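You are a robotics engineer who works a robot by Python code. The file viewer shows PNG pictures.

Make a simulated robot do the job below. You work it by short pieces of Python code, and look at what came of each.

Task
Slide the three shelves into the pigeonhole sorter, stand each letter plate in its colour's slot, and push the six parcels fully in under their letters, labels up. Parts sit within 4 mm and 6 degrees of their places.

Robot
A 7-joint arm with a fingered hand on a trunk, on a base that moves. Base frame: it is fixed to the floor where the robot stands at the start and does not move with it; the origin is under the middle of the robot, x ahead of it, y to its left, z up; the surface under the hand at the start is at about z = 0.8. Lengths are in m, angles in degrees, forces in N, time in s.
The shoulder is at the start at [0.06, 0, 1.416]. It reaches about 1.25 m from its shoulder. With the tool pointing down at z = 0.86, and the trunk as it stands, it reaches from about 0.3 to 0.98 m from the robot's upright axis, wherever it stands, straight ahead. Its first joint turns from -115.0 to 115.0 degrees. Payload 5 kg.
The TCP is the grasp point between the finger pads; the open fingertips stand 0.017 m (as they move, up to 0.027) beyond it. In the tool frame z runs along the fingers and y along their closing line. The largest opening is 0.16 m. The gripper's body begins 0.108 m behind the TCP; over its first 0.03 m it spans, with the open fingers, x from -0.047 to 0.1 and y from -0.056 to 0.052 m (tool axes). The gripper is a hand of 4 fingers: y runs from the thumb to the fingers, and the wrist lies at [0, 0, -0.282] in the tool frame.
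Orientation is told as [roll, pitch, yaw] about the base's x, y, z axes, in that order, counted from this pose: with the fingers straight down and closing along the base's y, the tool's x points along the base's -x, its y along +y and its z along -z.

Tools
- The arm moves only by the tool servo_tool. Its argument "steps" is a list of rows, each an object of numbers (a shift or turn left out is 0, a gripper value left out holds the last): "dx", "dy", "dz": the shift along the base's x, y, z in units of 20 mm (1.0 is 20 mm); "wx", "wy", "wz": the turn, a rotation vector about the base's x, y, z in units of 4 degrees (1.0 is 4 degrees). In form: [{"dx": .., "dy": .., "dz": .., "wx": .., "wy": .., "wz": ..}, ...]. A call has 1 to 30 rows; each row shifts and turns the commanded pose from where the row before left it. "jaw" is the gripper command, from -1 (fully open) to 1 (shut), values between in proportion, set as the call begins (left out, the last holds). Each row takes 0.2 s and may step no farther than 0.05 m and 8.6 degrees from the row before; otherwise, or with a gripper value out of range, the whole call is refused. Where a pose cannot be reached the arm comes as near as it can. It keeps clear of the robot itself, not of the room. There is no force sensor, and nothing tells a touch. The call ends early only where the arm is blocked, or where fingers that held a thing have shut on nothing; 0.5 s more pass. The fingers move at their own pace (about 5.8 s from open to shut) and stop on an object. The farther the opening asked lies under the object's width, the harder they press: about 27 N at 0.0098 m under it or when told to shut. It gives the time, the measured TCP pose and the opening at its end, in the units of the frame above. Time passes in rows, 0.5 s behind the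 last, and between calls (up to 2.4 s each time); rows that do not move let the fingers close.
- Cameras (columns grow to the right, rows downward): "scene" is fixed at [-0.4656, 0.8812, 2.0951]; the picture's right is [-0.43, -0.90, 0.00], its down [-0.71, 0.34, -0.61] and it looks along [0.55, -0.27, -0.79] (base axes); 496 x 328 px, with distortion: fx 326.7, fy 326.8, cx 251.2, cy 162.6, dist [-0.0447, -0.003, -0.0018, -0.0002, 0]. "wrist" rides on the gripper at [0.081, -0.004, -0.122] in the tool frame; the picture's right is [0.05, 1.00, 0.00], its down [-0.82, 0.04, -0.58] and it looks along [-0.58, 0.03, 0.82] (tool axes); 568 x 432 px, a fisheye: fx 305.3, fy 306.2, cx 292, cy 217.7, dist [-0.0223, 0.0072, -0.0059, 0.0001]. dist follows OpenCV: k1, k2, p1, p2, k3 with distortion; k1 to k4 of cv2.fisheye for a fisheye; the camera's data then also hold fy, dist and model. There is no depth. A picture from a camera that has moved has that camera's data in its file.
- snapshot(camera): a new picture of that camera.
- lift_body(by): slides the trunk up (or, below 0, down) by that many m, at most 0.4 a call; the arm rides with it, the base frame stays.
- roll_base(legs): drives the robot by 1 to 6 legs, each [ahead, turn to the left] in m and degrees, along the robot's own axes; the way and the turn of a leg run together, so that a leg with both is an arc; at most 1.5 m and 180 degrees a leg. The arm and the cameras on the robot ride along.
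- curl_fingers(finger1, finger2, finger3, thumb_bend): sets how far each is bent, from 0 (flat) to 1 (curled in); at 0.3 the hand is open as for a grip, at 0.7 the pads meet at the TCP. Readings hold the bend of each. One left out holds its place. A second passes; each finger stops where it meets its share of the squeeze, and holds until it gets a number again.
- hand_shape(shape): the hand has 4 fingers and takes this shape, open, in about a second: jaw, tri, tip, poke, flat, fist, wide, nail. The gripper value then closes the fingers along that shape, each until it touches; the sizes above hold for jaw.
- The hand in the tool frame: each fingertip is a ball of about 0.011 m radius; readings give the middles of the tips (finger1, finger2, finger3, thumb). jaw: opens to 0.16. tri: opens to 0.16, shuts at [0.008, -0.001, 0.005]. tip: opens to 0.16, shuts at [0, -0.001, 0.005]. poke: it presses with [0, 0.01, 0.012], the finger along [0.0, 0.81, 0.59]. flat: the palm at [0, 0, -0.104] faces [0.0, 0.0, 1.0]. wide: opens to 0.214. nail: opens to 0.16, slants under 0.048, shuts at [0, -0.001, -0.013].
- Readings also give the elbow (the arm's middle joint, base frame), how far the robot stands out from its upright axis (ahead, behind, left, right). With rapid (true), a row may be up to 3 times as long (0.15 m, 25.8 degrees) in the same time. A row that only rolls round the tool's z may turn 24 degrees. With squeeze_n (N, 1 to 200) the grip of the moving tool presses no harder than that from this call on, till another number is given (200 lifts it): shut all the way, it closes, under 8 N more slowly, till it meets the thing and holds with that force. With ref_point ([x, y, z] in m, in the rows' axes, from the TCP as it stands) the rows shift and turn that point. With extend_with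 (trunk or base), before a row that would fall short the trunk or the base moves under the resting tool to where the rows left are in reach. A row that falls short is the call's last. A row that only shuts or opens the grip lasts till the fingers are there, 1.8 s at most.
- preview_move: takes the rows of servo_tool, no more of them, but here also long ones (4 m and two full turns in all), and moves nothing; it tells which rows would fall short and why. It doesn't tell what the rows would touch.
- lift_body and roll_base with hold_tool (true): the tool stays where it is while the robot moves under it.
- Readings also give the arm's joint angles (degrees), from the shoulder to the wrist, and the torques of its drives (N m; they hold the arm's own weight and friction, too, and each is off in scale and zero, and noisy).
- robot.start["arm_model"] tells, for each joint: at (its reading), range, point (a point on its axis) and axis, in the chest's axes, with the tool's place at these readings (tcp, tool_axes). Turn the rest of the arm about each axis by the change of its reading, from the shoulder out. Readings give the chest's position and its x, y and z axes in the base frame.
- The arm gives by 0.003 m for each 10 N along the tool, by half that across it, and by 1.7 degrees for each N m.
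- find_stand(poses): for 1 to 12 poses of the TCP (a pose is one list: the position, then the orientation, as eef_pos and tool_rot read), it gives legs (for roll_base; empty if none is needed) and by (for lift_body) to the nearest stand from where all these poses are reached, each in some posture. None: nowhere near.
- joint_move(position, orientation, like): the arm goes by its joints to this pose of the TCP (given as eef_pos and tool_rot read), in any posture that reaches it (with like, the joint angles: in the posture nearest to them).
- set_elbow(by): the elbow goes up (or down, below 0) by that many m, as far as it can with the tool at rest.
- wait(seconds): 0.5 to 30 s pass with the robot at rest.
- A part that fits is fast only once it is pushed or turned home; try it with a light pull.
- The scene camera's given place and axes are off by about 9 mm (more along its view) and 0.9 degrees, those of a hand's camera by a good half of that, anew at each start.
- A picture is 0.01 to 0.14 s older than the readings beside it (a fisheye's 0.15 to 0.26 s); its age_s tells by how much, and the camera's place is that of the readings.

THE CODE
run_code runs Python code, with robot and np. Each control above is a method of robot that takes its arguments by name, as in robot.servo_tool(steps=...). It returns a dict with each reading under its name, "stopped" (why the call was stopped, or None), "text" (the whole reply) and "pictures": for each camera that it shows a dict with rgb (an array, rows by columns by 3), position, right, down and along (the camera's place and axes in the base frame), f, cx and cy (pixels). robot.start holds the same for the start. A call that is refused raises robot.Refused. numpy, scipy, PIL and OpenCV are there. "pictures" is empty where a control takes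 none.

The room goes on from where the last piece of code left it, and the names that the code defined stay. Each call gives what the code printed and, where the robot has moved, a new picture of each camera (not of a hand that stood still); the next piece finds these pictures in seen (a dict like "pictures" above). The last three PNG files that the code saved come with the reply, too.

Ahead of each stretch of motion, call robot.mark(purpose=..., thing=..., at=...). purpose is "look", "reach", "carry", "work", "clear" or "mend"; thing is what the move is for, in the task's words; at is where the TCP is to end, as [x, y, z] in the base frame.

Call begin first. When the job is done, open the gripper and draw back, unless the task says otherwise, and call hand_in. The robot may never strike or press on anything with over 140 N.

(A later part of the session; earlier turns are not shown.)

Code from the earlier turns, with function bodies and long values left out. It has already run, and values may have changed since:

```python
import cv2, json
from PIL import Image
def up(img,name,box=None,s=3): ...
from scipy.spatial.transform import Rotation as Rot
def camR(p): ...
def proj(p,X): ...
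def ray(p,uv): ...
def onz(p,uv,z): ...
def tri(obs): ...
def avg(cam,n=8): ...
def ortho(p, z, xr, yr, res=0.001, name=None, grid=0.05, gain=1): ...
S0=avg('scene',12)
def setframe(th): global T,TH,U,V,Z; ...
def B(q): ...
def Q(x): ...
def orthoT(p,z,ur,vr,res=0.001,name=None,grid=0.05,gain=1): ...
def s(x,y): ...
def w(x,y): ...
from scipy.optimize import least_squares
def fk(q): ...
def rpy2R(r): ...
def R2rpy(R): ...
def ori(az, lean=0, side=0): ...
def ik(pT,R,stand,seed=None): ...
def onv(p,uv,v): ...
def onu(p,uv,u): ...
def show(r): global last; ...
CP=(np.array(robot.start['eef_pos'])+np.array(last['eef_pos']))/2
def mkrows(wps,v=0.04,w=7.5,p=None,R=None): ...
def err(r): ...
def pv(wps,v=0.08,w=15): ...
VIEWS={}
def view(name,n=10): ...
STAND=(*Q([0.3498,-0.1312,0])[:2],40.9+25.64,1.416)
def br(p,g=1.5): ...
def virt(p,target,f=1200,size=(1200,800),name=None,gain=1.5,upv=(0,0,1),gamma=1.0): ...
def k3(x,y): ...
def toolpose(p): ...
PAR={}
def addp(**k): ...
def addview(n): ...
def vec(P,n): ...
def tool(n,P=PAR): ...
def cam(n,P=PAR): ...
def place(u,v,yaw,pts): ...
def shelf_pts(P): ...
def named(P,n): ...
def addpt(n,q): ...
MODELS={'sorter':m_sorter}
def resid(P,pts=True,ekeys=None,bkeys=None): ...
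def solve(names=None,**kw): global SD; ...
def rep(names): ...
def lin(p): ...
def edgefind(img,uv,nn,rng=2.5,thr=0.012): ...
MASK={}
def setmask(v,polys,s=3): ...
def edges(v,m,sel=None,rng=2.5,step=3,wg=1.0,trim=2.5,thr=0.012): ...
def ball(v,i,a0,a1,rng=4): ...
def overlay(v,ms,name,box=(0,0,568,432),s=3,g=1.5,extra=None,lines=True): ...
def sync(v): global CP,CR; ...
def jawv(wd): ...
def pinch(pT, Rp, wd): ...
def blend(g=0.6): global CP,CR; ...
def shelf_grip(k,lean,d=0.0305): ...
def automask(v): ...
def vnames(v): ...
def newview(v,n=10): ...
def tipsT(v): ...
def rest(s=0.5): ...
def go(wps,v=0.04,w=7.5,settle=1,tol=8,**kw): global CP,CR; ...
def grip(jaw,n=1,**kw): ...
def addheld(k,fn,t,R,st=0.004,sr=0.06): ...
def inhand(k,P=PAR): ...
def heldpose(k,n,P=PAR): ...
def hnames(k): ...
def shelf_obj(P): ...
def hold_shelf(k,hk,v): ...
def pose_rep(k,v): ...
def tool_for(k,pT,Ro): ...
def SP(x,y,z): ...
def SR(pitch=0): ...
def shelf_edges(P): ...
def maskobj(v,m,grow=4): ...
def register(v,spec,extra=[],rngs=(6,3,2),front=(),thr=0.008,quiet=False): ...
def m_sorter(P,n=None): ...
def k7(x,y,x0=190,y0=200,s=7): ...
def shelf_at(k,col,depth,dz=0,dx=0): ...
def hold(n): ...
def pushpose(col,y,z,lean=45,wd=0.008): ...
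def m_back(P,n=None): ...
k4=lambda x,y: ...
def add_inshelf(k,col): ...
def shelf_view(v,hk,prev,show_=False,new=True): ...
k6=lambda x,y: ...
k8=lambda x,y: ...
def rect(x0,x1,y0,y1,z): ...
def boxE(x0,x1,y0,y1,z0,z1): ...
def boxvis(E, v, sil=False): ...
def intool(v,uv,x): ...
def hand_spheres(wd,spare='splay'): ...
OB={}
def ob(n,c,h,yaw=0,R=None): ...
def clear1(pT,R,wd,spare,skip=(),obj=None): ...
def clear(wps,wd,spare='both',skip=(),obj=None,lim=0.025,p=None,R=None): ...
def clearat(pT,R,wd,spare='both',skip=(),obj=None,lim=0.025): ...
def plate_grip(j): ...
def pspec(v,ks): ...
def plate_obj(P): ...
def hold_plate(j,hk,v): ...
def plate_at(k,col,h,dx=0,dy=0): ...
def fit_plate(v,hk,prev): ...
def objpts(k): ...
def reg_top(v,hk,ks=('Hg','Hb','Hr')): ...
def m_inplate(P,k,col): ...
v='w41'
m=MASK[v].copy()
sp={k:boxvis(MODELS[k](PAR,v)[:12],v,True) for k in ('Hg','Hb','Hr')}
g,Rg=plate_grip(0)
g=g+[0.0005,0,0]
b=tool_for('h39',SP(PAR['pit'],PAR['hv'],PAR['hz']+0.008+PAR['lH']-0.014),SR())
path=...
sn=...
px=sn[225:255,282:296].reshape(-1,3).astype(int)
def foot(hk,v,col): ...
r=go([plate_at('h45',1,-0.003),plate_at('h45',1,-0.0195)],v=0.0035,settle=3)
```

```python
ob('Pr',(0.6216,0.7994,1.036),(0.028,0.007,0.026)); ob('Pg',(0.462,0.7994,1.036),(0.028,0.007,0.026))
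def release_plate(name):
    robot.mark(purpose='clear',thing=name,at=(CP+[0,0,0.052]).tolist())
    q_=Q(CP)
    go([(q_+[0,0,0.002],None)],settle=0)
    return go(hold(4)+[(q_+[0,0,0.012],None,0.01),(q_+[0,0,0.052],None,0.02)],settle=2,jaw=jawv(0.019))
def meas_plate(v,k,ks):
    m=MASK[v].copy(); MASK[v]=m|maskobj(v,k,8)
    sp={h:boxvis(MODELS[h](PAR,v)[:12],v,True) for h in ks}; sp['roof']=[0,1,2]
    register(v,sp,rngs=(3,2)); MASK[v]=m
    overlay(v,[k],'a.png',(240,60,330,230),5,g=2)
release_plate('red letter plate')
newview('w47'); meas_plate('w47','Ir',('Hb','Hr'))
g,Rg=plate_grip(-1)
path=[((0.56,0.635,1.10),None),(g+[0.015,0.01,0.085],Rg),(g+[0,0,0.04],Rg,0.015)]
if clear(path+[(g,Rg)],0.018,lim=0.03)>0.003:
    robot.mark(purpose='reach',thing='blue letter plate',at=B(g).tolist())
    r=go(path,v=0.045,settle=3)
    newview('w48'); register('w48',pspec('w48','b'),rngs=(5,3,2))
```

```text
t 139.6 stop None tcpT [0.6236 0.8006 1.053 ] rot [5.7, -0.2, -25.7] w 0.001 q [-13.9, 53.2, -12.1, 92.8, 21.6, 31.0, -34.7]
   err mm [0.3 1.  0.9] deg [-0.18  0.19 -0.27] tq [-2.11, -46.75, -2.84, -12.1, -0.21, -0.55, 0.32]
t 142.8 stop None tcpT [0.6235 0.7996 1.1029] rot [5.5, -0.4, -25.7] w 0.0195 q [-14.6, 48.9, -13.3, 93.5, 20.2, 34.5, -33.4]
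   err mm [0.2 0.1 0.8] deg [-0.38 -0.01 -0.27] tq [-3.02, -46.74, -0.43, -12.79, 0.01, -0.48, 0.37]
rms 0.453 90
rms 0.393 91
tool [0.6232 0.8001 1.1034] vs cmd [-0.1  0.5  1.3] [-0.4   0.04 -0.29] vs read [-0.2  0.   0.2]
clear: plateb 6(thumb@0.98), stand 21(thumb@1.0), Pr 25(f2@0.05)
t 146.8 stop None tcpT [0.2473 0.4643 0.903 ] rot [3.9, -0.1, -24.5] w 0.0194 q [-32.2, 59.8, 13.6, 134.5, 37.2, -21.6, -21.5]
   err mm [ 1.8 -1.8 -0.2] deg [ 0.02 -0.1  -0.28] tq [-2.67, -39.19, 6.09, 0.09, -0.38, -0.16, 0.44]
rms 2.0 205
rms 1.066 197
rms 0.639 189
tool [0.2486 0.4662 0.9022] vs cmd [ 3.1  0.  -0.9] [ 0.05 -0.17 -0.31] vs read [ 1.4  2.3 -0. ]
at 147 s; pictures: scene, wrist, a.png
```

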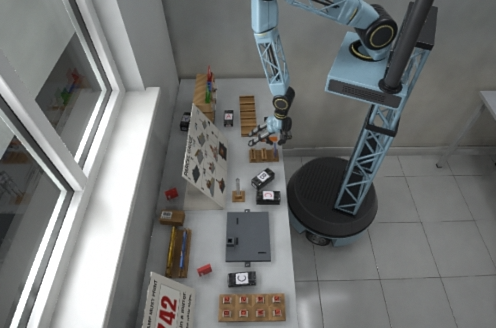

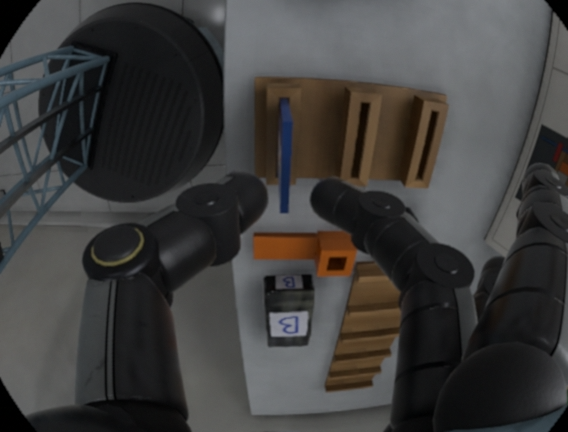

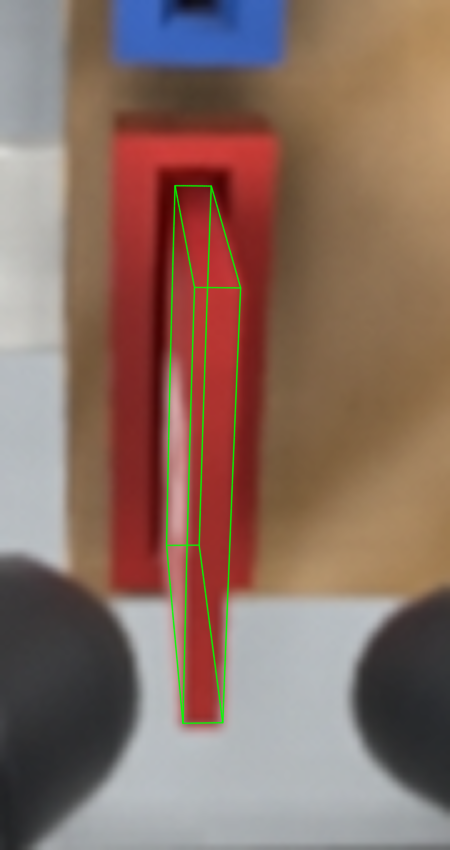

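```python
sync('w48'); g,Rg=plate_grip(-1); g=g+[0.001,0,0]
r=go([(g+[0,0,0.025],Rg),(g,Rg)],v=0.009,settle=2)
assert np.abs(err(r)[0]).max()<4.5
r=grip(1.0,1,squeeze_n=12)
blend(1.0)
robot.mark(purpose='carry',thing='blue letter plate',at=B(plate_at('h45',0,-0.018)[0]).tolist())
del OB['plateb']
b=plate_at('h45',0,0.008)
path=[(Q(CP)+[0,0,0.024],None,0.008),(Q(CP)+[0.002,0.002,0.04],None,0.016),((0.30,0.52,0.97),None),((0.50,0.65,1.10),b[1]),(b[0]+[0,-0.04,0.024],b[1]),(b[0]+[0,0,0.014],b[1],0.02),(*b,0.006)]
assert clear(path,0.0,obj=objpts('h45'),skip=['stand'],lim=0.04)>0.005
r=go(path[:2],settle=0)
sn=robot.snapshot(camera='wrist')['pictures']['wrist']['rgb']
px=sn[225:255,282:296].reshape(-1,3).astype(int); n_=((px[:,2]>px[:,0]*1.6)&(px[:,2]>35)).sum(); print('blue px',n_)
assert n_>100
r=go(path[2:],v=0.04,settle=3); print(r['fingertips'])
newview('w49'); fit_plate('w49','h49','h45'); reg_top('w49','h49')
overlay('w49',['h49','Hb','Hr','roof'],'a.png',(200,0,440,280),3,g=2)
```

```text
t 148.7 stop None tcpT [0.2444 0.4657 0.8628] rot [3.4, -0.1, -24.0] w 0.0194 q [-32.2, 65.0, 13.4, 131.0, 35.7, -22.7, -21.4]
   err mm [-2.1 -0.4 -0.4] deg [-0.48 -0.11  0.22] tq [-2.72, -39.61, 5.29, 1.79, -0.06, -0.23, 0.52]
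t 150.4 stop None tcpT [0.2444 0.4659 0.8627] rot [3.4, -0.1, -24.0] w 0.0001 q [-32.2, 65.0, 13.4, 131.0, 35.7, -22.7, -21.4]
   tips [[0.03, 0.1089, -0.0029], [0.0002, 0.0087, 0.006], [-0.03, 0.111, -0.0041], [0.0005, -0.014, 0.0037]]
clear: holders 12(obj@1.0), table 17(obj@0.01), Pg 24(obj@0.96), Pr 24(obj@0.97), sorter 30(obj@1.0)
t 151.8 stop None tcpT [0.2467 0.4671 0.905 ] rot [3.4, -0.1, -24.0] w 0.001 q [-33.2, 59.1, 12.7, 133.9, 37.4, -19.6, -21.7]
   err mm [ 0.3 -0.8  2.3] deg [ 0. -0.  0.] tq [-3.53, -37.16, 4.94, 0.92, -0.13, -0.35, 0.23]
blue px 288
t 156.3 stop None tcpT [0.5425 0.7987 1.0785] rot [6.3, -0.5, -25.5] w 0.001 q [-22.3, 49.2, -14.6, 97.8, 24.1, 29.7, -31.0]
   err mm [-0.9 -0.8  0.9] deg [ 0.42 -0.11 -0.07] tq [-0.54, -46.84, 0.02, -12.39, -0.16, -0.62, 0.45]
[[0.0299, 0.0975, 0.0033], [0.0002, 0.0087, 0.006], [-0.0291, 0.0959, 0.0038], [0.0009, -0.0137, 0.0025]]
rms 1.429 53
rms 0.483 59
rms 0.27 58
rms 0.805 109
rms 0.576 102
tool [0.5415 0.7993 1.0796] vs cmd [-2.  -0.2  2. ] [ 0.38 -0.08 -0.07] vs read [0.  0.3 0.6]
h49 pos [0.5414 0.7984 1.0768] rot xyz [-1.1   0.12  0.04] in-hand shift [-1.6 -0.7 -0.8] [-1.47  0.19  0.09]
foot [-0.0005 -0.002   0.0107]
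at 156 s; pictures: scene, wrist, a.png
```

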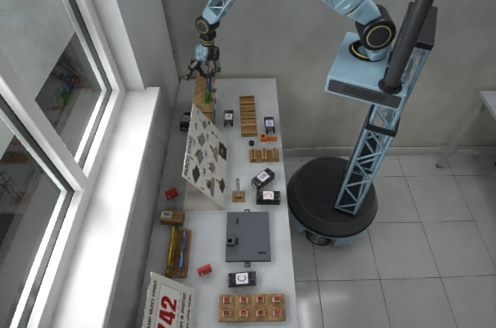

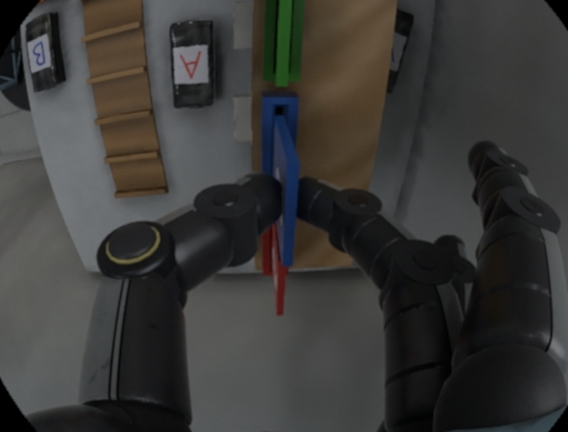

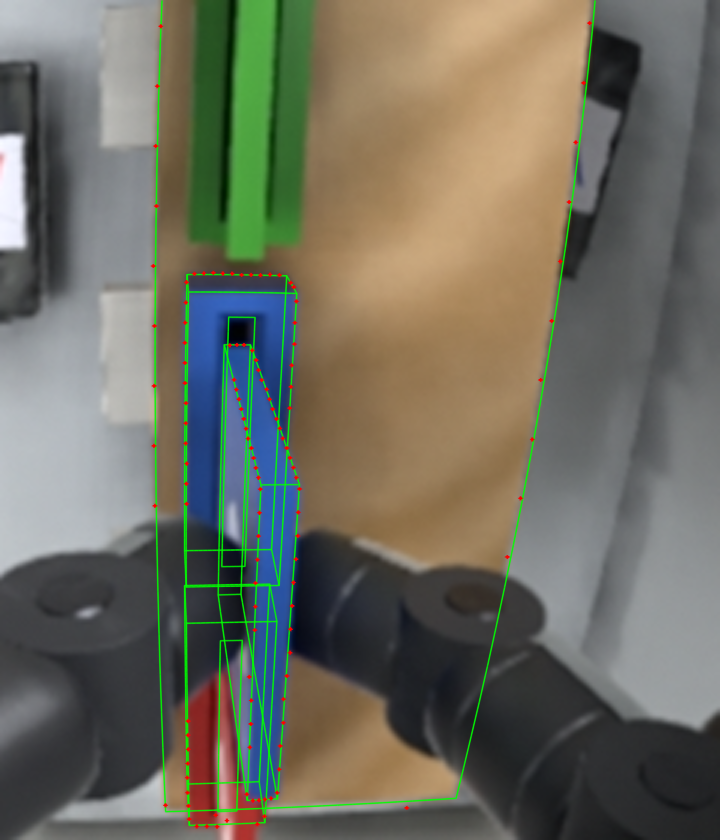

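```python
sync('w49')
r=go([plate_at('h49',0,0.003),plate_at('h49',0,0.0)],v=0.0045,settle=3)
newview('w50'); fit_plate('w50','h50','h49'); reg_top('w50','h50')
assert np.abs(foot('h50','w50',0)[:2]).max()<0.002
sync('w50')
r=go([plate_at('h50',0,-0.003),plate_at('h50',0,-0.019)],v=0.0035,settle=3); print(r['fingertips'])
newview('w51'); PE=[0,1,2,3,4,7]; fit_plate('w51','h51','h50'); PE=[0,1,2,3,4,7,11]; reg_top('w51','h51')
```

```text
t 157.6 stop None tcpT [0.5416 0.7993 1.0688] rot [7.1, -0.5, -25.5] w 0.0014 q [-22.0, 49.9, -14.4, 98.2, 25.6, 28.1, -32.5]
   err mm [-0.2 -1.  -0.1] deg [-0.25  0.09  0.03] tq [-1.22, -47.17, -1.37, -11.95, -0.12, -0.45, 0.47]
rms 1.094 59
rms 0.543 59
rms 0.269 59
rms 0.478 108
rms 0.494 110
tool [0.5421 0.7991 1.0702] vs cmd [ 0.2 -1.2  1.3] [-0.31  0.09 -0.01] vs read [ 0.6 -0.   0.2]
h50 pos [0.5422 0.7982 1.0677] rot xyz [-0.33  0.37  0.01] in-hand shift [-0.1  0.1 -0.3] [-0.02  0.28  0.  ]
foot [ 0.     -0.0015  0.0016]
t 159.7 stop None tcpT [0.5397 0.8027 1.0506] rot [7.5, -1.0, -25.5] w 0.0019 q [-21.8, 51.5, -13.6, 97.7, 25.8, 26.2, -32.5]
   err mm [-2.   2.4  1. ] deg [ 0.13 -0.13  0.03] tq [1.5, -40.52, -4.91, -9.84, -0.65, -1.19, 0.36]
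[[0.0299, 0.0975, 0.0033], [0.0002, 0.0087, 0.006], [-0.0291, 0.0959, 0.0038], [-0.0003, -0.013, 0.0031]]
rms 1.368 45
rms 0.837 49
rms 0.423 43
rms 0.626 121
rms 0.591 120
tool [0.5404 0.8023 1.0523] vs cmd [-1.3  2.   2.7] [ 0.11 -0.06  0.05] vs read [ 0.7 -0.3  0.8]
h51 pos [0.541  0.8021 1.05  ] rot xyz [-2.08  0.8   0.16] in-hand shift [-0.4  0.6 -0.2] [-2.19  0.86  0.11]
foot [-0.0016  0.0007 -0.016 ]
at 160 s; pictures: scene, wrist
```

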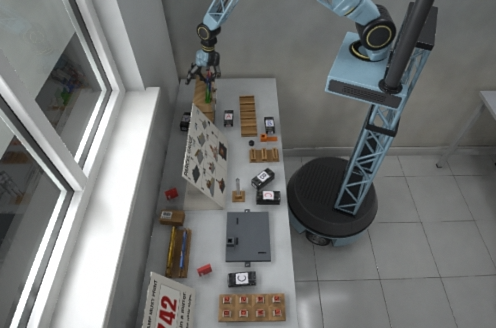

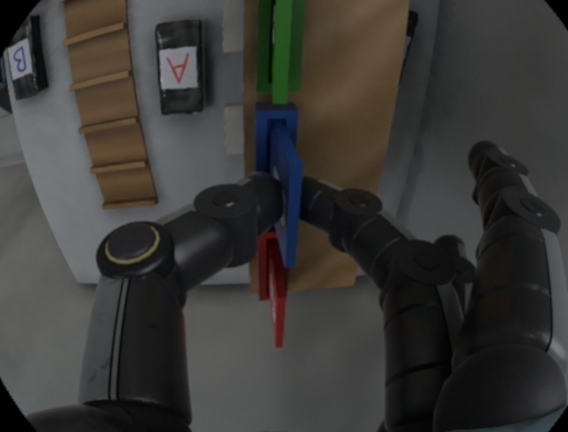

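```python
ob('Pb',(0.5418,0.7994,1.036),(0.028,0.007,0.026))
q_=Q(CP)+[0.0008,-0.002,0]
go([(q_+[0,0,0.002],None)],settle=0)
robot.mark(purpose='clear',thing='blue letter plate',at=B(q_+[0,0,0.052]).tolist())
go(hold(4)+[(q_+[0,0,0.012],None,0.01),(q_+[0,0,0.052],None,0.02)],settle=3,jaw=jawv(0.019))
newview('w52'); meas_plate('w52','Ib',('Hg','Hb','Hr'))
a=orthoT(cam('w41'),0.828,(0.36,0.62),(0.88,1.06),0.0004,None,0.02,2.5)
b=orthoT(cam('w52'),0.828,(0.36,0.62),(0.88,1.06),0.0004,None,0.02,2.5)
c=orthoT(cam('w41'),0.8,(0.36,0.62),(0.88,1.06),0.0004,None,0.02,2.5)
d=orthoT(cam('w52'),0.8,(0.36,0.62),(0.88,1.06),0.0004,None,0.02,2.5)
Image.fromarray(np.vstack([np.hstack([a,b]),np.hstack([c,d])])).save('b.png')
```

```text
t 160.2 stop None tcpT [0.543  0.7988 1.052 ] rot [7.6, -1.0, -25.5] w 0.0019 q [-21.6, 51.2, -13.5, 98.2, 25.8, 25.9, -32.7]
   err mm [0.5 0.6 0.4] deg [ 0.23 -0.13  0.03] tq [1.2, -42.66, -5.49, -8.66, -0.49, -0.93, 0.46]
t 163.4 stop None tcpT [0.5463 0.8004 1.1012] rot [7.5, -1.1, -25.5] w 0.0196 q [-22.6, 47.1, -15.3, 98.7, 24.0, 29.7, -31.2]
   err mm [ 3.8  2.1 -0.4] deg [ 0.13 -0.23  0.03] tq [-3.55, -45.23, -0.35, -13.1, -0.15, -0.7, 0.36]
rms 0.456 106
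rms 0.454 109
tool [0.5454 0.8006 1.1021] vs cmd [2.9 2.3 0.5] [ 0.14 -0.17  0.01] vs read [-0.1  0.4  0.4]
at 163 s; pictures: scene, wrist, a.png, b.png
```

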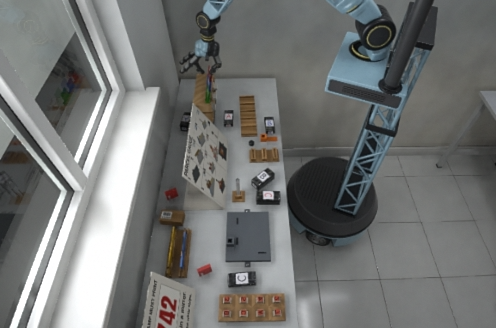

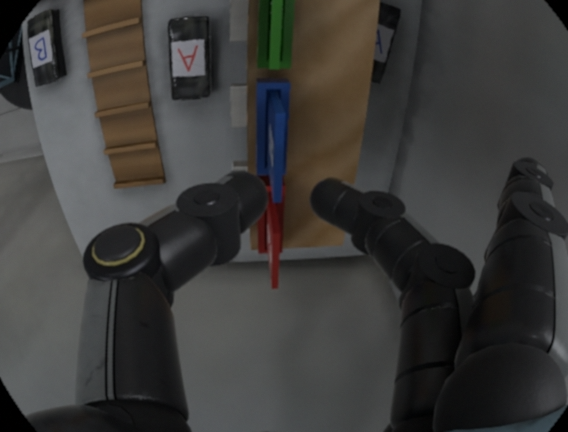

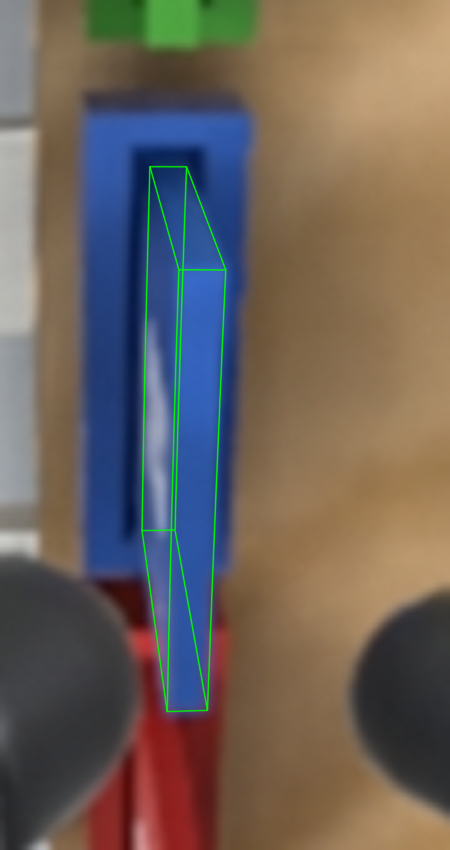

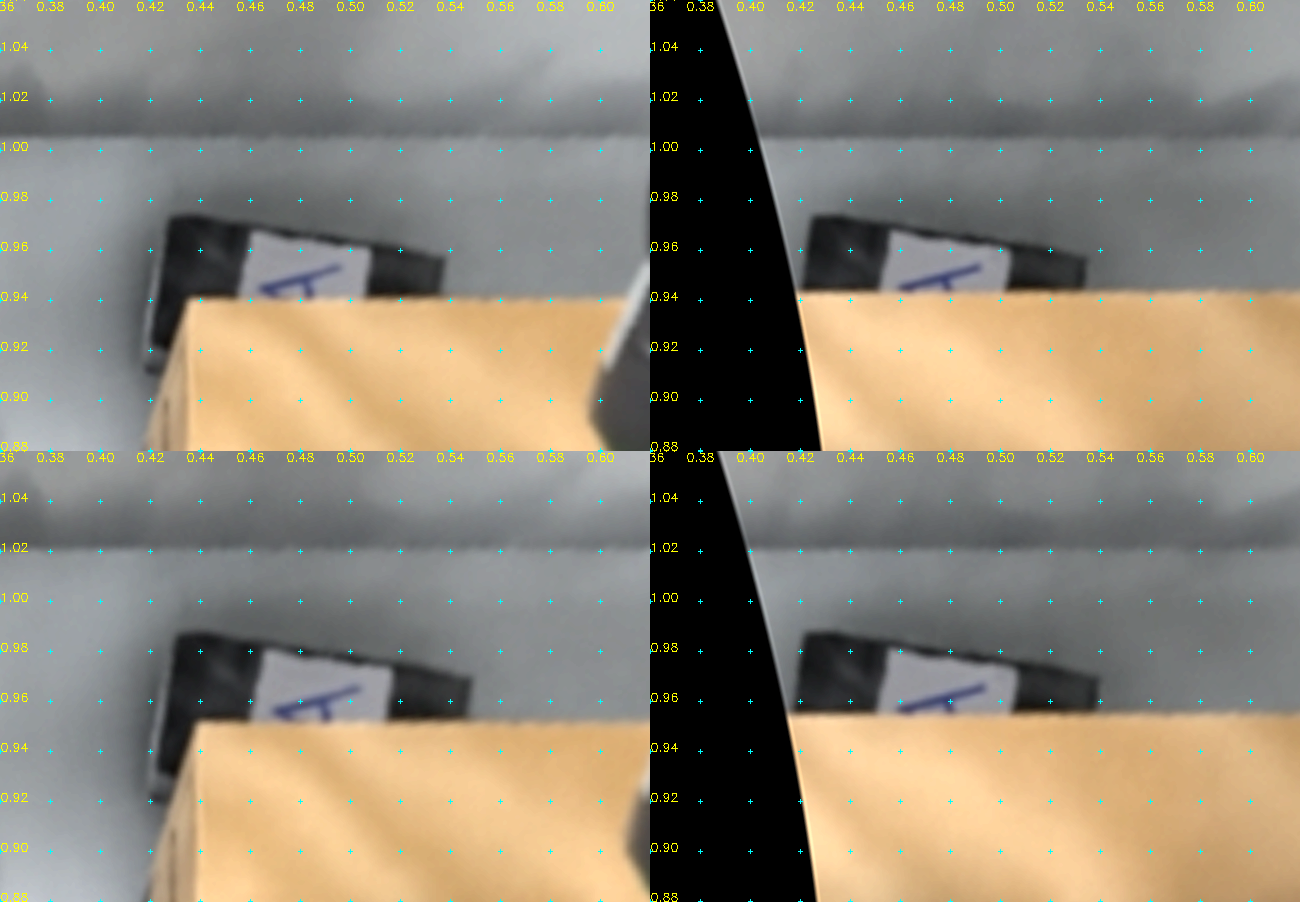

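```python
addp(cu=(0.895,0.03),cv=(1.04,0.03))
MODELS['corner']=lambda P,n: B(np.array([[(P['cu'],P['cv'],z),(P['cu'],P['cv'],z+0.08)] for z in (0.83,0.91,0.99)]))
ims=[]
for v in ('w0','w15','w22','w19','w44','w47'):
    vp=virt(cam(v),(0.895,1.04,0.87),900,(330,420),None,2.0)
    im=vp['rgb'].astype(np.float32); im=np.clip((im-np.median(im))*3+128,0,255).astype(np.uint8)
    for z in (0.8,0.85,0.9,0.95):
        q=proj(vp,B((0.895,1.04,z))); cv2.drawMarker(im,tuple(map(int,q)),(255,0,0),0,6)
    ims.append(im)
Image.fromarray(np.vstack([np.hstack(ims[:3]),np.hstack(ims[3:])])).save('a.png')
a=orthoT(cam('w41'),0.848,(0.39,0.57),(0.88,1.0),0.0004,None,0.02,2.5)
b=orthoT(cam('w52'),0.848,(0.39,0.57),(0.88,1.0),0.0004,None,0.02,2.5)
c=orthoT(cam('w38'),0.848,(0.39,0.57),(0.88,1.0),0.0004,None,0.02,2.5)
Image.fromarray(np.hstack([a,b,c])).save('b.png')
```

```text
at 163 s; pictures: a.png, b.png
```

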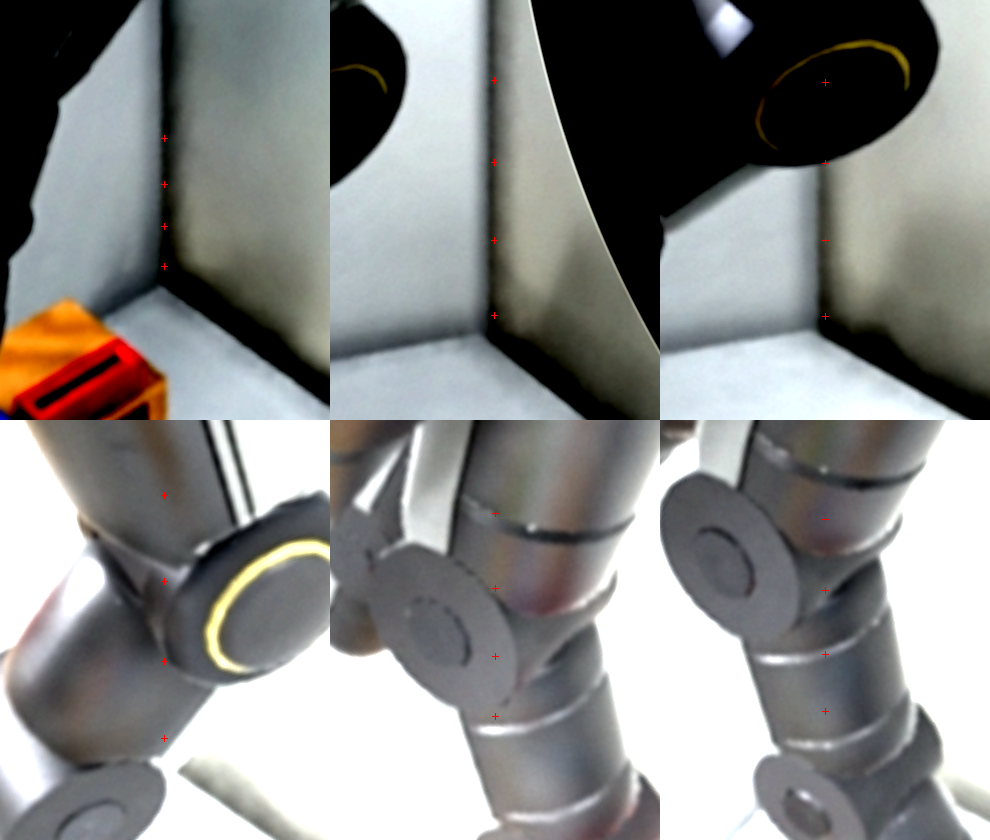

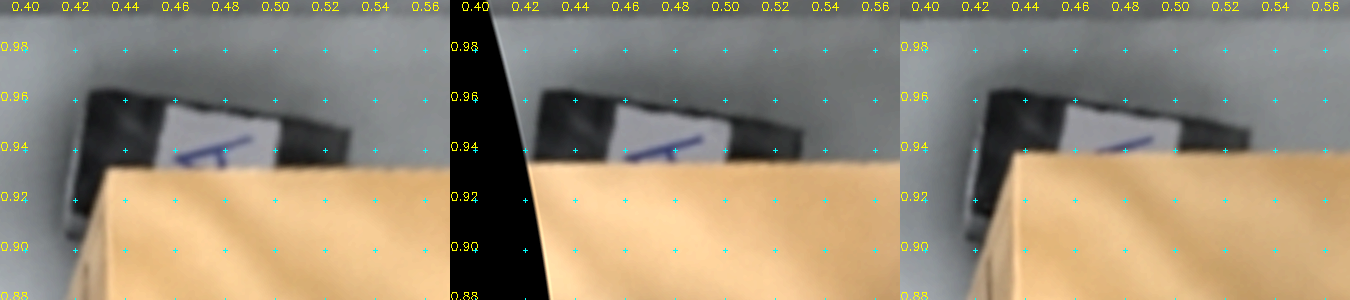

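```python
S1=avg('scene',10)
def scam(x,S=None):
    p=dict(S0 if S is None else S); Rr=Rot.from_rotvec(x[3:6]).as_matrix()
    p.update(position=S0['position']+x[:3],right=Rr@S0['right'],down=Rr@S0['down'],along=Rr@S0['along']); return p
sobs=[(named(PAR,'s1_tipb'),s(709,696)),(named(PAR,'s1_tipf'),s(843,694)),(named(PAR,'s3_tb'),s(735,272)),(named(PAR,'s3_tf'),s(797,270)),(named(PAR,'s3_tipb'),s(705,390)),(named(PAR,'s3_tipf'),s(831,388)),(named(PAR,'s2_tipb'),s(708,540)),(named(PAR,'s2_tipf'),s(837,538)),
 (B(SP(PAR['hw'],PAR['bk'],PAR['zr'])),s(268,90)),(B(SP(PAR['hw'],0,PAR['zr'])),s(441,90)),(B((0.877,0.421,0.8)),s(1057,130)),(B((0.877,1.021,0.8)),s(110,141)),(B((0.3497,0.7083,0.8)),s(585,752)),(B((0.504,0.707,0.828)),s(586,515))]
def sres(x): return np.r_[np.concatenate([proj(scam(x),X)-uv for X,uv in sobs])/0.4,x[:3]/0.009,x[3:]/0.015]
o=least_squares(sres,np.zeros(6),loss='soft_l1'); SX=o.x; print(SX,(o.fun[:-6]*0.4).round(1))
# add the table's long edges
for it in range(2):
    us=np.linspace(-0.5,0.8,40); Xe=B(np.r_[np.c_[us,us*0+0.421,us*0+0.8],np.c_[us[6:],us[6:]*0+1.021,us[6:]*0+0.8]])
    uv=proj(scam(SX),Xe); nn=np.tile([1.,0],(len(uv),1)); f_,ok,_=edgefind(S0['rgbf']/255,uv,nn,2.5)
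    o=least_squares(lambda x:np.r_[sres(x),(proj(scam(x),Xe[ok])-f_[ok])[:,0]/np.where(np.arange(len(Xe))<40,1.0,4.0)[ok]],SX,loss='soft_l1'); SX=o.x
print(SX,o.fun.round(1))
SC=scam(SX)
a=orthoT(SC,0.846,(-0.56,0.22),(0.41,0.73),0.0005,None,0.05,1.5); b=orthoT(SC,0.828,(-0.56,0.22),(0.41,0.73),0.0005,None,0.05,1.5)
Image.fromarray(np.vstack([a,b])).save('a.png')
ims=[]; VP={}
for v,c in (('w15',cam('w15')),('w33',cam('w33')),('w34',cam('w34')),('sc',SC)):
    VP[v]=virt(c,(0.31,1.02,1.18),1500 if v!='sc' else 3000,(400,400),None,2.0 if v!='sc' else 1.0); ims.append(VP[v]['rgb'])
Image.fromarray(np.hstack(ims)).save('b.png')
```

```text
[-0.0023 -0.0001  0.0055  0.0032  0.0019 -0.0118] [ 0.7  0.1  0.  -0.1 -0.5  0.2 -0.   0.2  0.4 -0.1 -0.5 -0.2  0.5 -0.3 -0.3 -0.5  0.1 -0.1 -0.1 -0.3  0.3  0.2 -0.   0.1 -0.8  1.1 -0.1  0.5]
[-0.0029  0.0023  0.0086  0.0028  0.0028 -0.0129] [ 1.8  0.1 -0.1 -0.3 -1.6  0.4 -0.3  0.5  0.9 -0.2 -1.4 -0.5  1.  -0.8 -0.8 -1.2  0.3 -0.2 -0.2 -0.7  0.4  0.4 -0.1  0.2 -2.   2.7 -0.2  1.3 -0.3  0.3  1.
  0.2  0.2 -0.9 -0.1 -0.1 -0.2 -0.2 -0.2 -0.  -0.  -0.1 -0.1 -0.  -0.1  0.1  0.3  0.2  0.3  0.4  0.1 -0.   0.1  0.1  0.2  0.1  0.3  0.1  0.2  0.1  0.2  0.1
  0.   0.   0.1  0.2  0.1  0.   0.2  0.   0.3  0.2  0.1  0.4  0.  -0.1 -0.   0.  -0.1 -0.   0.   0.  -0.1 -0.   0.  -0.1 -0.   0.  -0.1 -0.1 -0.  -0.  -0.1
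 -0.1 -0.  -0.  -0.  -0.  -0.1 -0.   0.4  0.5  0.1 -0.  -0.1 -0. ]
at 163 s; pictures: a.png, b.png
```

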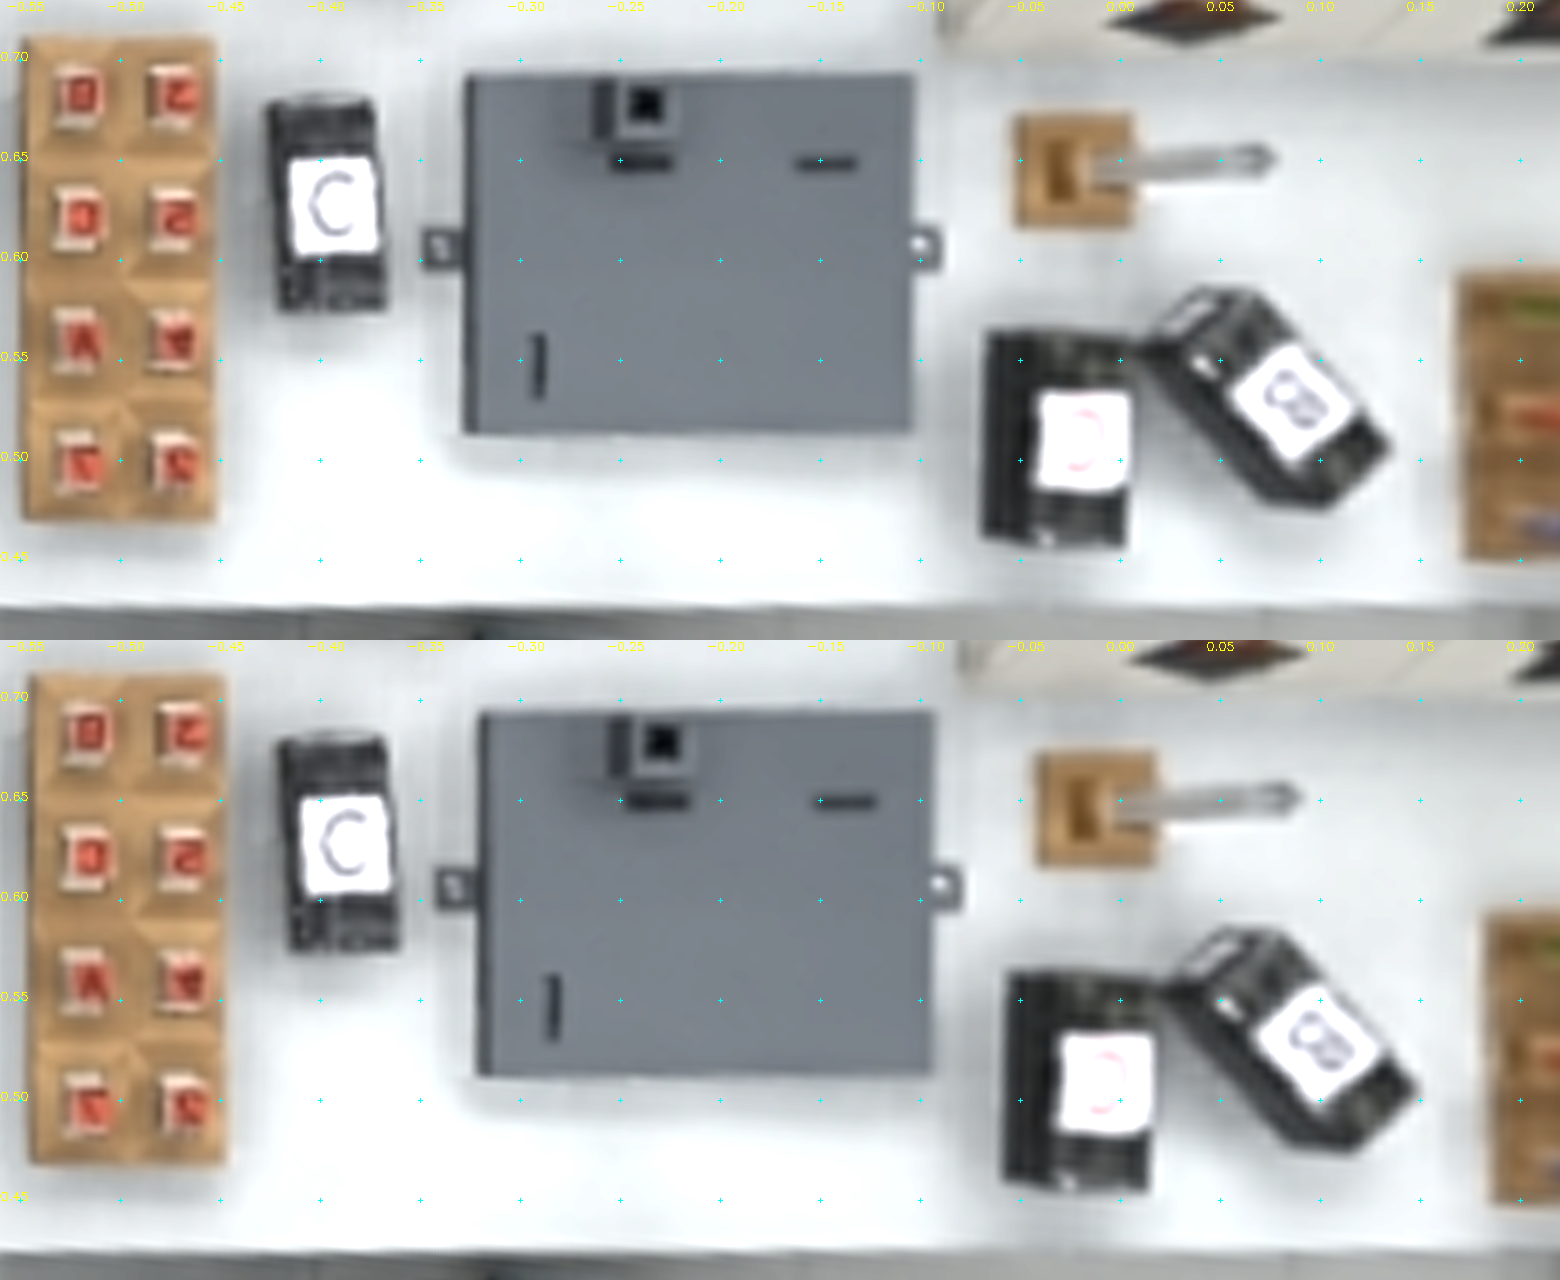

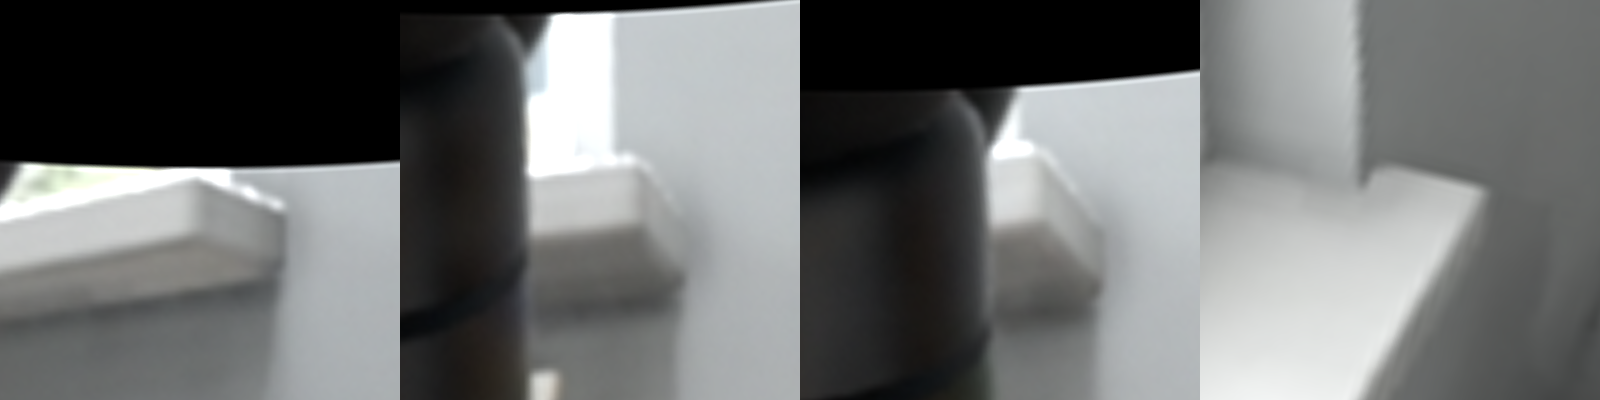

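```python
for n,ob_ in [('sill front top',[('w15',(197,178)),('w33',(237,155)),('w34',(238,143)),('sc',(287,190))]),('sill wall top',[('w15',(286,209)),('w33',(287,222)),('w34',(305,233)),('sc',(187,165))]),('sill front bottom',[('w15',(192,236)),('w33',(238,224)),('w34',(238,217))])]:
    X,e=tri([(VP[v],uv) for v,uv in ob_]); print(n,Q(X),e)
# board and its prop
c3=cam('w3')
print('board foot sheet',Q(onz(c3,[k3(815,800),k3(886,862),k3(1049,690)],0.8)),Q(onz(cam('w2'),[k3(1195,800)],0.8)))
X,e=tri([(SC,s(232,380)),(cam('w0'),w(1285,588)),(cam('w15'),(392,377))]); print('board top right',Q(X),e)
up(br(VIEWS['w41'],2.0),'a.png',None,2)
up(np.clip(S1['rgbf']*1.3,0,255).astype(np.uint8),'b.png',(160,0,270,140),7)
```

```text
sill front top [0.3359 0.9828 1.1772] [array([-0.9, -5. ]), array([1.9, 2.3]), array([-0.4,  2.1]), array([-0.1,  1.3])]
sill wall top [0.3388 1.039  1.1747] [array([0.1, 2.3]), array([3.7, 1. ]), array([-1.3, -8.3]), array([-1.6,  2.9])]
sill front bottom [0.3367 0.9792 1.1519] [array([0. , 0.1]), array([ 0.8, -1. ]), array([-1. ,  1.1])]
board foot sheet [[0.3493 0.864  0.8   ]
 [0.2592 0.8995 0.8   ]
 [0.3504 0.7067 0.8   ]] [[0.3522 0.8954 0.8   ]]
board top right [0.3527 0.8538 1.0668] [array([0.1, 0.3]), array([-0.2,  0.3]), array([-0.3,  0.8])]
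at 163 s; pictures: a.png, b.png
```

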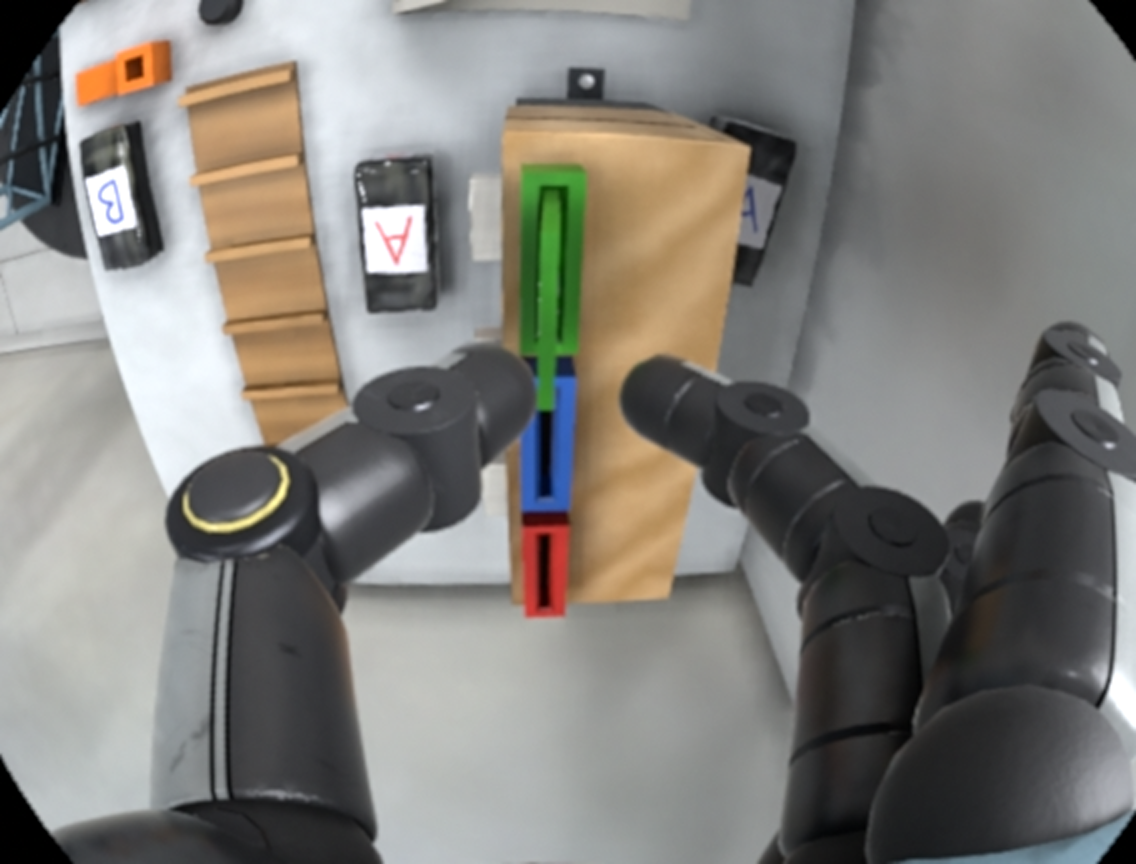

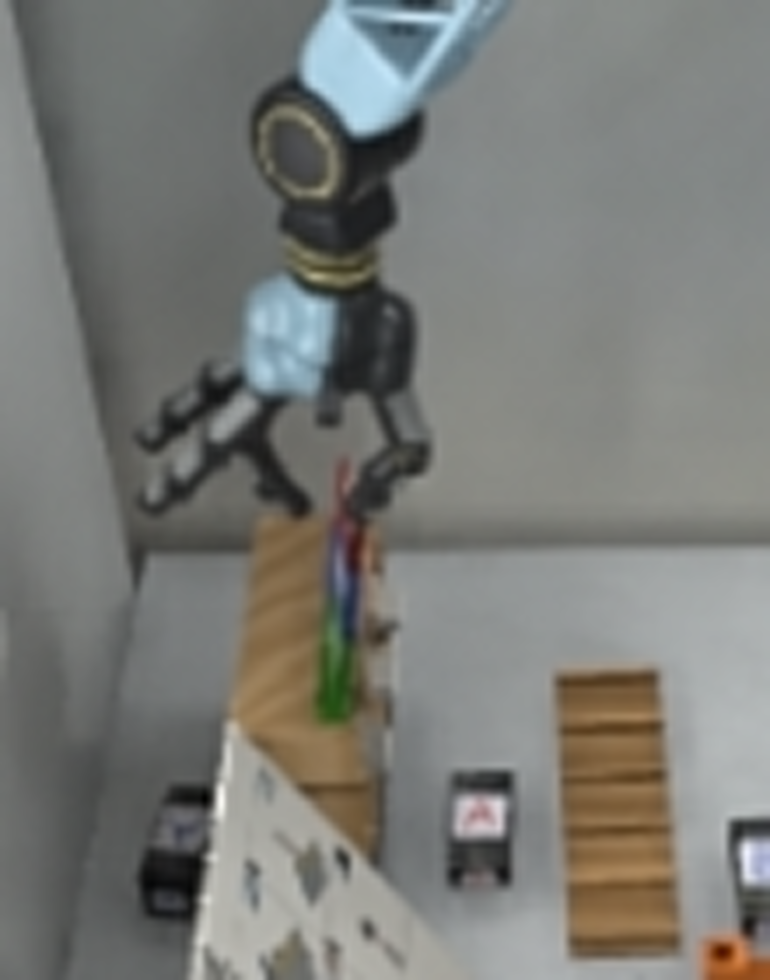

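```python
ob('wallB',(0,1.14,1),(2,0.1,2)); ob('wallR',(0.995,0.5,1),(0.1,2,2)); ob('sill',(-0.33,1.02,1.1645),(0.667,0.04,0.0125))
ob('board',(0.1435,0.783,0.932),(0.209,0.003,0.1535),R=Rot.from_euler('x',-28.7,degrees=True).as_matrix())
ob('prop',(0.145,0.84,0.86),(0.116,0.06,0.06))
ob('Bblack',(0.0875,0.529,0.823),(0.053,0.025,0.023),-48); ob('Cred',(-0.018,0.509,0.823),(0.053,0.025,0.023),88); ob('Cblack',(-0.388,0.627,0.814),(0.053,0.025,0.014),94)
ob('gauge',(-0.2,0.603,0.81),(0.112,0.092,0.01)); ob('typecase',(-0.49,0.59,0.812),(0.047,0.124,0.012)); ob('types',(-0.497,0.59,0.825),(0.034,0.108,0.025)); ob('post',(0.003,0.647,0.875),(0.012,0.012,0.075))
def finger_chain(x,ytip):
    ys=[0.013,0.0435,0.091,0.125]; I=lambda a:np.interp(ytip,ys,a)
    return [(x,ytip,I([.006,.006,.006,-.0146])),(x,I([.0335,.058,.083,.103]),I([-.012,-.015,-.023,-.031])),(x,I([.0505,.066,.07,.077]),I([-.048,-.055,-.059,-.062])),(x,0.04,-0.11)]
import functools
@functools.lru_cache(None)
def hand_spheres(wd,spare='splay'):
    S=[]; ws=[0.004,0.065,0.16]; I=lambda ys:np.interp(wd,ws,ys)
    def chain(pts,rs,name):
        for (a,ra),(b,rb) in zip(zip(pts,rs),list(zip(pts,rs))[1:]):
            for s_ in np.linspace(0,1,5): S.append((np.array(a)*(1-s_)+np.array(b)*s_,ra*(1-s_)+rb*s_,name))
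    chain([(0,-0.013-wd/2,0.004),(0,-I([.027,.0505,.083]),-0.02),(0,-I([.0525,.0687,.0687]),I([-.05,-.056,-.056])),(0,-0.04,-0.11)],[.013,.0138,.0155,.0155],'thumb')
    rs=[.011,.0115,.0125,.013]; chain(finger_chain(0,0.011+wd/2),rs,'f2')
    for x,n in ((0.03,'f1'),(-0.03,'f3')):
        sp=spare[0 if x>0 else 1] if isinstance(spare,tuple) else spare
        for y in {'splay':[.125],'hold':[.098],'both':[.125,.098],'jaw':[0.011+wd/2]}.get(sp,[sp]): chain(finger_chain(x,y),rs,n)
    for x in np.linspace(-.038,.038,5):
        for y in np.linspace(-.046,.043,5):
            for z in (-.116,-.136,-.157): S.append((np.array([x,y,z]),.01,'palm'))
    for y in (-.014,.006):
        for z in (-.118,-.14):
            for x in (.065,.09): S.append((np.array([x,y,z]),.01,'cam'))
    for z in np.linspace(-.19,-.24,3): S.append((np.array([0,0,z]),.038,'wrist'))
    S.append((np.array([0,0,-.282]),.055,'wrist'))
    return np.array([s_[0] for s_ in S]),np.array([s_[1] for s_ in S]),[s_[2] for s_ in S]
def forearm_clear(pT,R,stand=None,sw=0):
    su,sv,hd,h=STAND if stand is None else stand
    W_=np.asarray(pT)+Q(R@[0,0,-0.282]); d=W_[:2]-[su,sv]; d/=np.linalg.norm(d); S_=np.r_[np.array([su,sv])+0.06*d,h]
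    L=np.linalg.norm(W_-S_); e=(W_-S_)/L; a=(0.5**2-0.463**2+L*L)/(2*L); hh=np.sqrt(max(0.25-a*a,0)); n=Z-e*e[2]; n/=np.linalg.norm(n); n=Rot.from_rotvec(e*np.radians(sw)).apply(n)
    E_=S_+a*e+hh*n; X=W_+(E_-W_)*np.linspace(0.05,0.8,20)[:,None]; out={}
    for k,(c,h_,Ro) in OB.items():
        q=np.abs((X-c)@Ro)-h_; out[k]=(np.linalg.norm(np.maximum(q,0),axis=1)-0.05).min()
    return out,L
PARC={'Ablue':(0.474,0.932,-9.3,0.046)}
def parcel_grip(u,v,yaw,d,zc,lean,daz=0,side=0,L=0.106):
    c=np.array([u,v,zc])-(L/2-d)*np.array([np.cos(np.radians(yaw)),np.sin(np.radians(yaw)),0])
    return pinch(c,ori(yaw+daz,lean,side),0.05)
import itertools
keep=('sorter','board','sill','wallB','prop','table','holders','Pg'); skip=[k for k in OB if k not in keep]
res=[]
for d,zc,lean,daz,side in itertools.product((0.012,0.016,0.02),(0.826,0.834),(10,15,20,25,30,35),(-12,-6,0,6),(-8,-4,0,4)):
    g,Rg=parcel_grip(0.474,0.932,-9.3,d,zc,lean,daz,side)
    c=clear1(g,Rg,0.058,0.066,skip); f,L=forearm_clear(g,Rg)
    tb=c.pop('table')
    m=min(min(x[0] for x in c.values()),min(f.values()))
    res.append((m,d,zc,lean,daz,side,{k:(round(1000*x[0]),x[1]) for k,x in c.items() if x[0]<0.03},{k:round(1000*x) for k,x in f.items() if x<0.04},round(1000*tb[0]),round(L,3)))
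res.sort(key=lambda x:-x[0])
for x in res[:12]: print(round(1000*x[0]),*x[1:])
print()
for x in [x for x in res if x[4]==0 and x[1]==0.016 and x[5]==0][:5]: print(round(1000*x[0]),*x[1:])
```

```text
9 0.012 0.826 30 -12 4 {'wallB': (9, 'f1'), 'sill': (25, 'wrist'), 'sorter': (10, 'thumb')} {'sill': 23, 'board': 17} 5 0.943
9 0.012 0.834 30 -12 4 {'wallB': (9, 'f1'), 'sill': (17, 'wrist'), 'sorter': (10, 'thumb')} {'sill': 16, 'board': 24} 13 0.94
8 0.012 0.826 25 -12 4 {'wallB': (10, 'f1'), 'sill': (15, 'wrist'), 'sorter': (8, 'thumb')} {'sill': 16, 'board': 26} 8 0.929
8 0.012 0.834 35 -6 0 {'wallB': (9, 'f1'), 'sill': (28, 'wrist'), 'sorter': (8, 'thumb')} {'wallB': 35, 'sill': 24, 'board': 12} 6 0.952
8 0.012 0.834 25 -12 4 {'wallB': (10, 'f1'), 'sill': (8, 'wrist'), 'sorter': (8, 'thumb')} {'sill': 10, 'board': 32} 16 0.926
8 0.016 0.834 35 -12 4 {'wallB': (8, 'f1'), 'sill': (29, 'wrist'), 'sorter': (9, 'thumb')} {'wallB': 34, 'sill': 25, 'board': 11} 11 0.953
8 0.016 0.826 30 -12 4 {'wallB': (9, 'f1'), 'sill': (25, 'wrist'), 'sorter': (8, 'thumb')} {'sill': 23, 'board': 17} 5 0.942
8 0.016 0.834 30 -12 4 {'wallB': (9, 'f1'), 'sill': (17, 'wrist'), 'sorter': (8, 'thumb')} {'sill': 16, 'board': 24} 13 0.939
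7 0.012 0.826 25 -12 0 {'wallB': (7, 'f1'), 'sill': (11, 'wrist'), 'sorter': (9, 'thumb')} {'wallB': 34, 'sill': 9, 'board': 30} 3 0.944
7 0.012 0.834 35 -12 4 {'wallB': (7, 'f1'), 'sill': (29, 'wrist'), 'sorter': (11, 'thumb')} {'wallB': 34, 'sill': 25, 'board': 10} 11 0.954
7 0.02 0.834 35 -12 4 {'wallB': (8, 'f1'), 'sill': (29, 'wrist'), 'sorter': (7, 'thumb')} {'wallB': 35, 'sill': 25, 'board': 11} 11 0.952
7 0.012 0.834 35 -6 4 {'wallB': (11, 'f1'), 'sorter': (7, 'thumb')} {'sill': 31, 'board': 10} 11 0.939

-1 0.016 0.826 35 0 0 {'wallB': (14, 'f1'), 'sorter': (-1, 'thumb')} {'sill': 37, 'board': 4} -2 0.939
-1 0.016 0.834 35 0 0 {'wallB': (14, 'f1'), 'sorter': (-1, 'thumb')} {'sill': 31, 'board': 11} 6 0.936
-3 0.016 0.826 30 0 0 {'wallB': (15, 'f1'), 'sill': (27, 'wrist'), 'sorter': (-3, 'thumb')} {'sill': 28, 'board': 15} 1 0.929
-3 0.016 0.834 30 0 0 {'wallB': (15, 'f1'), 'sill': (19, 'wrist'), 'sorter': (-3, 'thumb')} {'sill': 21, 'board': 22} 9 0.926
-5 0.016 0.826 25 0 0 {'wallB': (15, 'f1'), 'sill': (17, 'wrist'), 'sorter': (-5, 'thumb')} {'sill': 20, 'board': 23} 3 0.92
at 163 s; pictures: none, as the robot has not moved
```

```python
addp(aL=(0.053,0.002),aW=(0.025,0.002),aH1=(0.046,0.003),aH0=(0.028,0.003))
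def add_parcel(k,u,v,yaw,thick):
    addp(**{k+'u':(u,0.01),k+'v':(v,0.01),k+'y':(np.radians(yaw),0.1)}); PARC[k]=thick
    MODELS[k]=lambda P,n: place(P[k+'u'],P[k+'v'],P[k+'y'],boxE(-P['aL'],P['aL'],-P['aW'],P['aW'],0.8,0.8+P['aH%d'%thick]))
add_parcel('Cred',-0.018,0.509,88,1); add_parcel('Bblack',0.0875,0.529,132,1); add_parcel('Ablue',0.474,0.932,-9.3,1)
add_parcel('Cblack',-0.388,0.627,94,0); add_parcel('Bblue',0.454,0.483,183,0); add_parcel('Ared',0.505,0.707,180,0)
def pgrip(k,d,zc,lean,**kw): return parcel_grip(PAR[k+'u'],PAR[k+'v'],np.degrees(PAR[k+'y']),d,zc,lean,L=2*PAR['aL'],**kw)
sync('w52')
g,Rg=pgrip('Cred',0.021,0.831,35)
pre=g+[0,-0.03,0.055]
path=[((0.48,0.635,1.10),ori(5,2)),(g+[0.03,-0.04,0.11],Rg),(pre,Rg,0.02)]
clear(path+[(g,Rg)],0.07,lim=0.03); clear([(g,Rg)],0.07,'splay',p=B(pre),R=Rg)
print(ik(g,Rg,STAND,seed=np.array([-70,70,0,130,40,-60,-60])))
r=pv(path+[(g,Rg)])
```

```text
clear: table 8(f1@1.0), Cred 10(thumb@1.0), gauge 23(f3@1.0), Pb 26(f2@0.07), Pg 30(f1@0.14)
clear: Cred 10(thumb@1.0), table 18(thumb@1.0)
(array([-85.,  72.,   0., 115.,  52., -39., -77.]), 0.0, array([-0.03,  0.32,  1.53]))
every row is in reach
fingertips at the last pose, as now bent (base frame): [[0.067, 0.463, 0.825], [0.17, 0.448, 0.828], [0.082, 0.506, 0.865], [0.208, 0.428, 0.829]]
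at 163 s; pictures: scene, wrist
```

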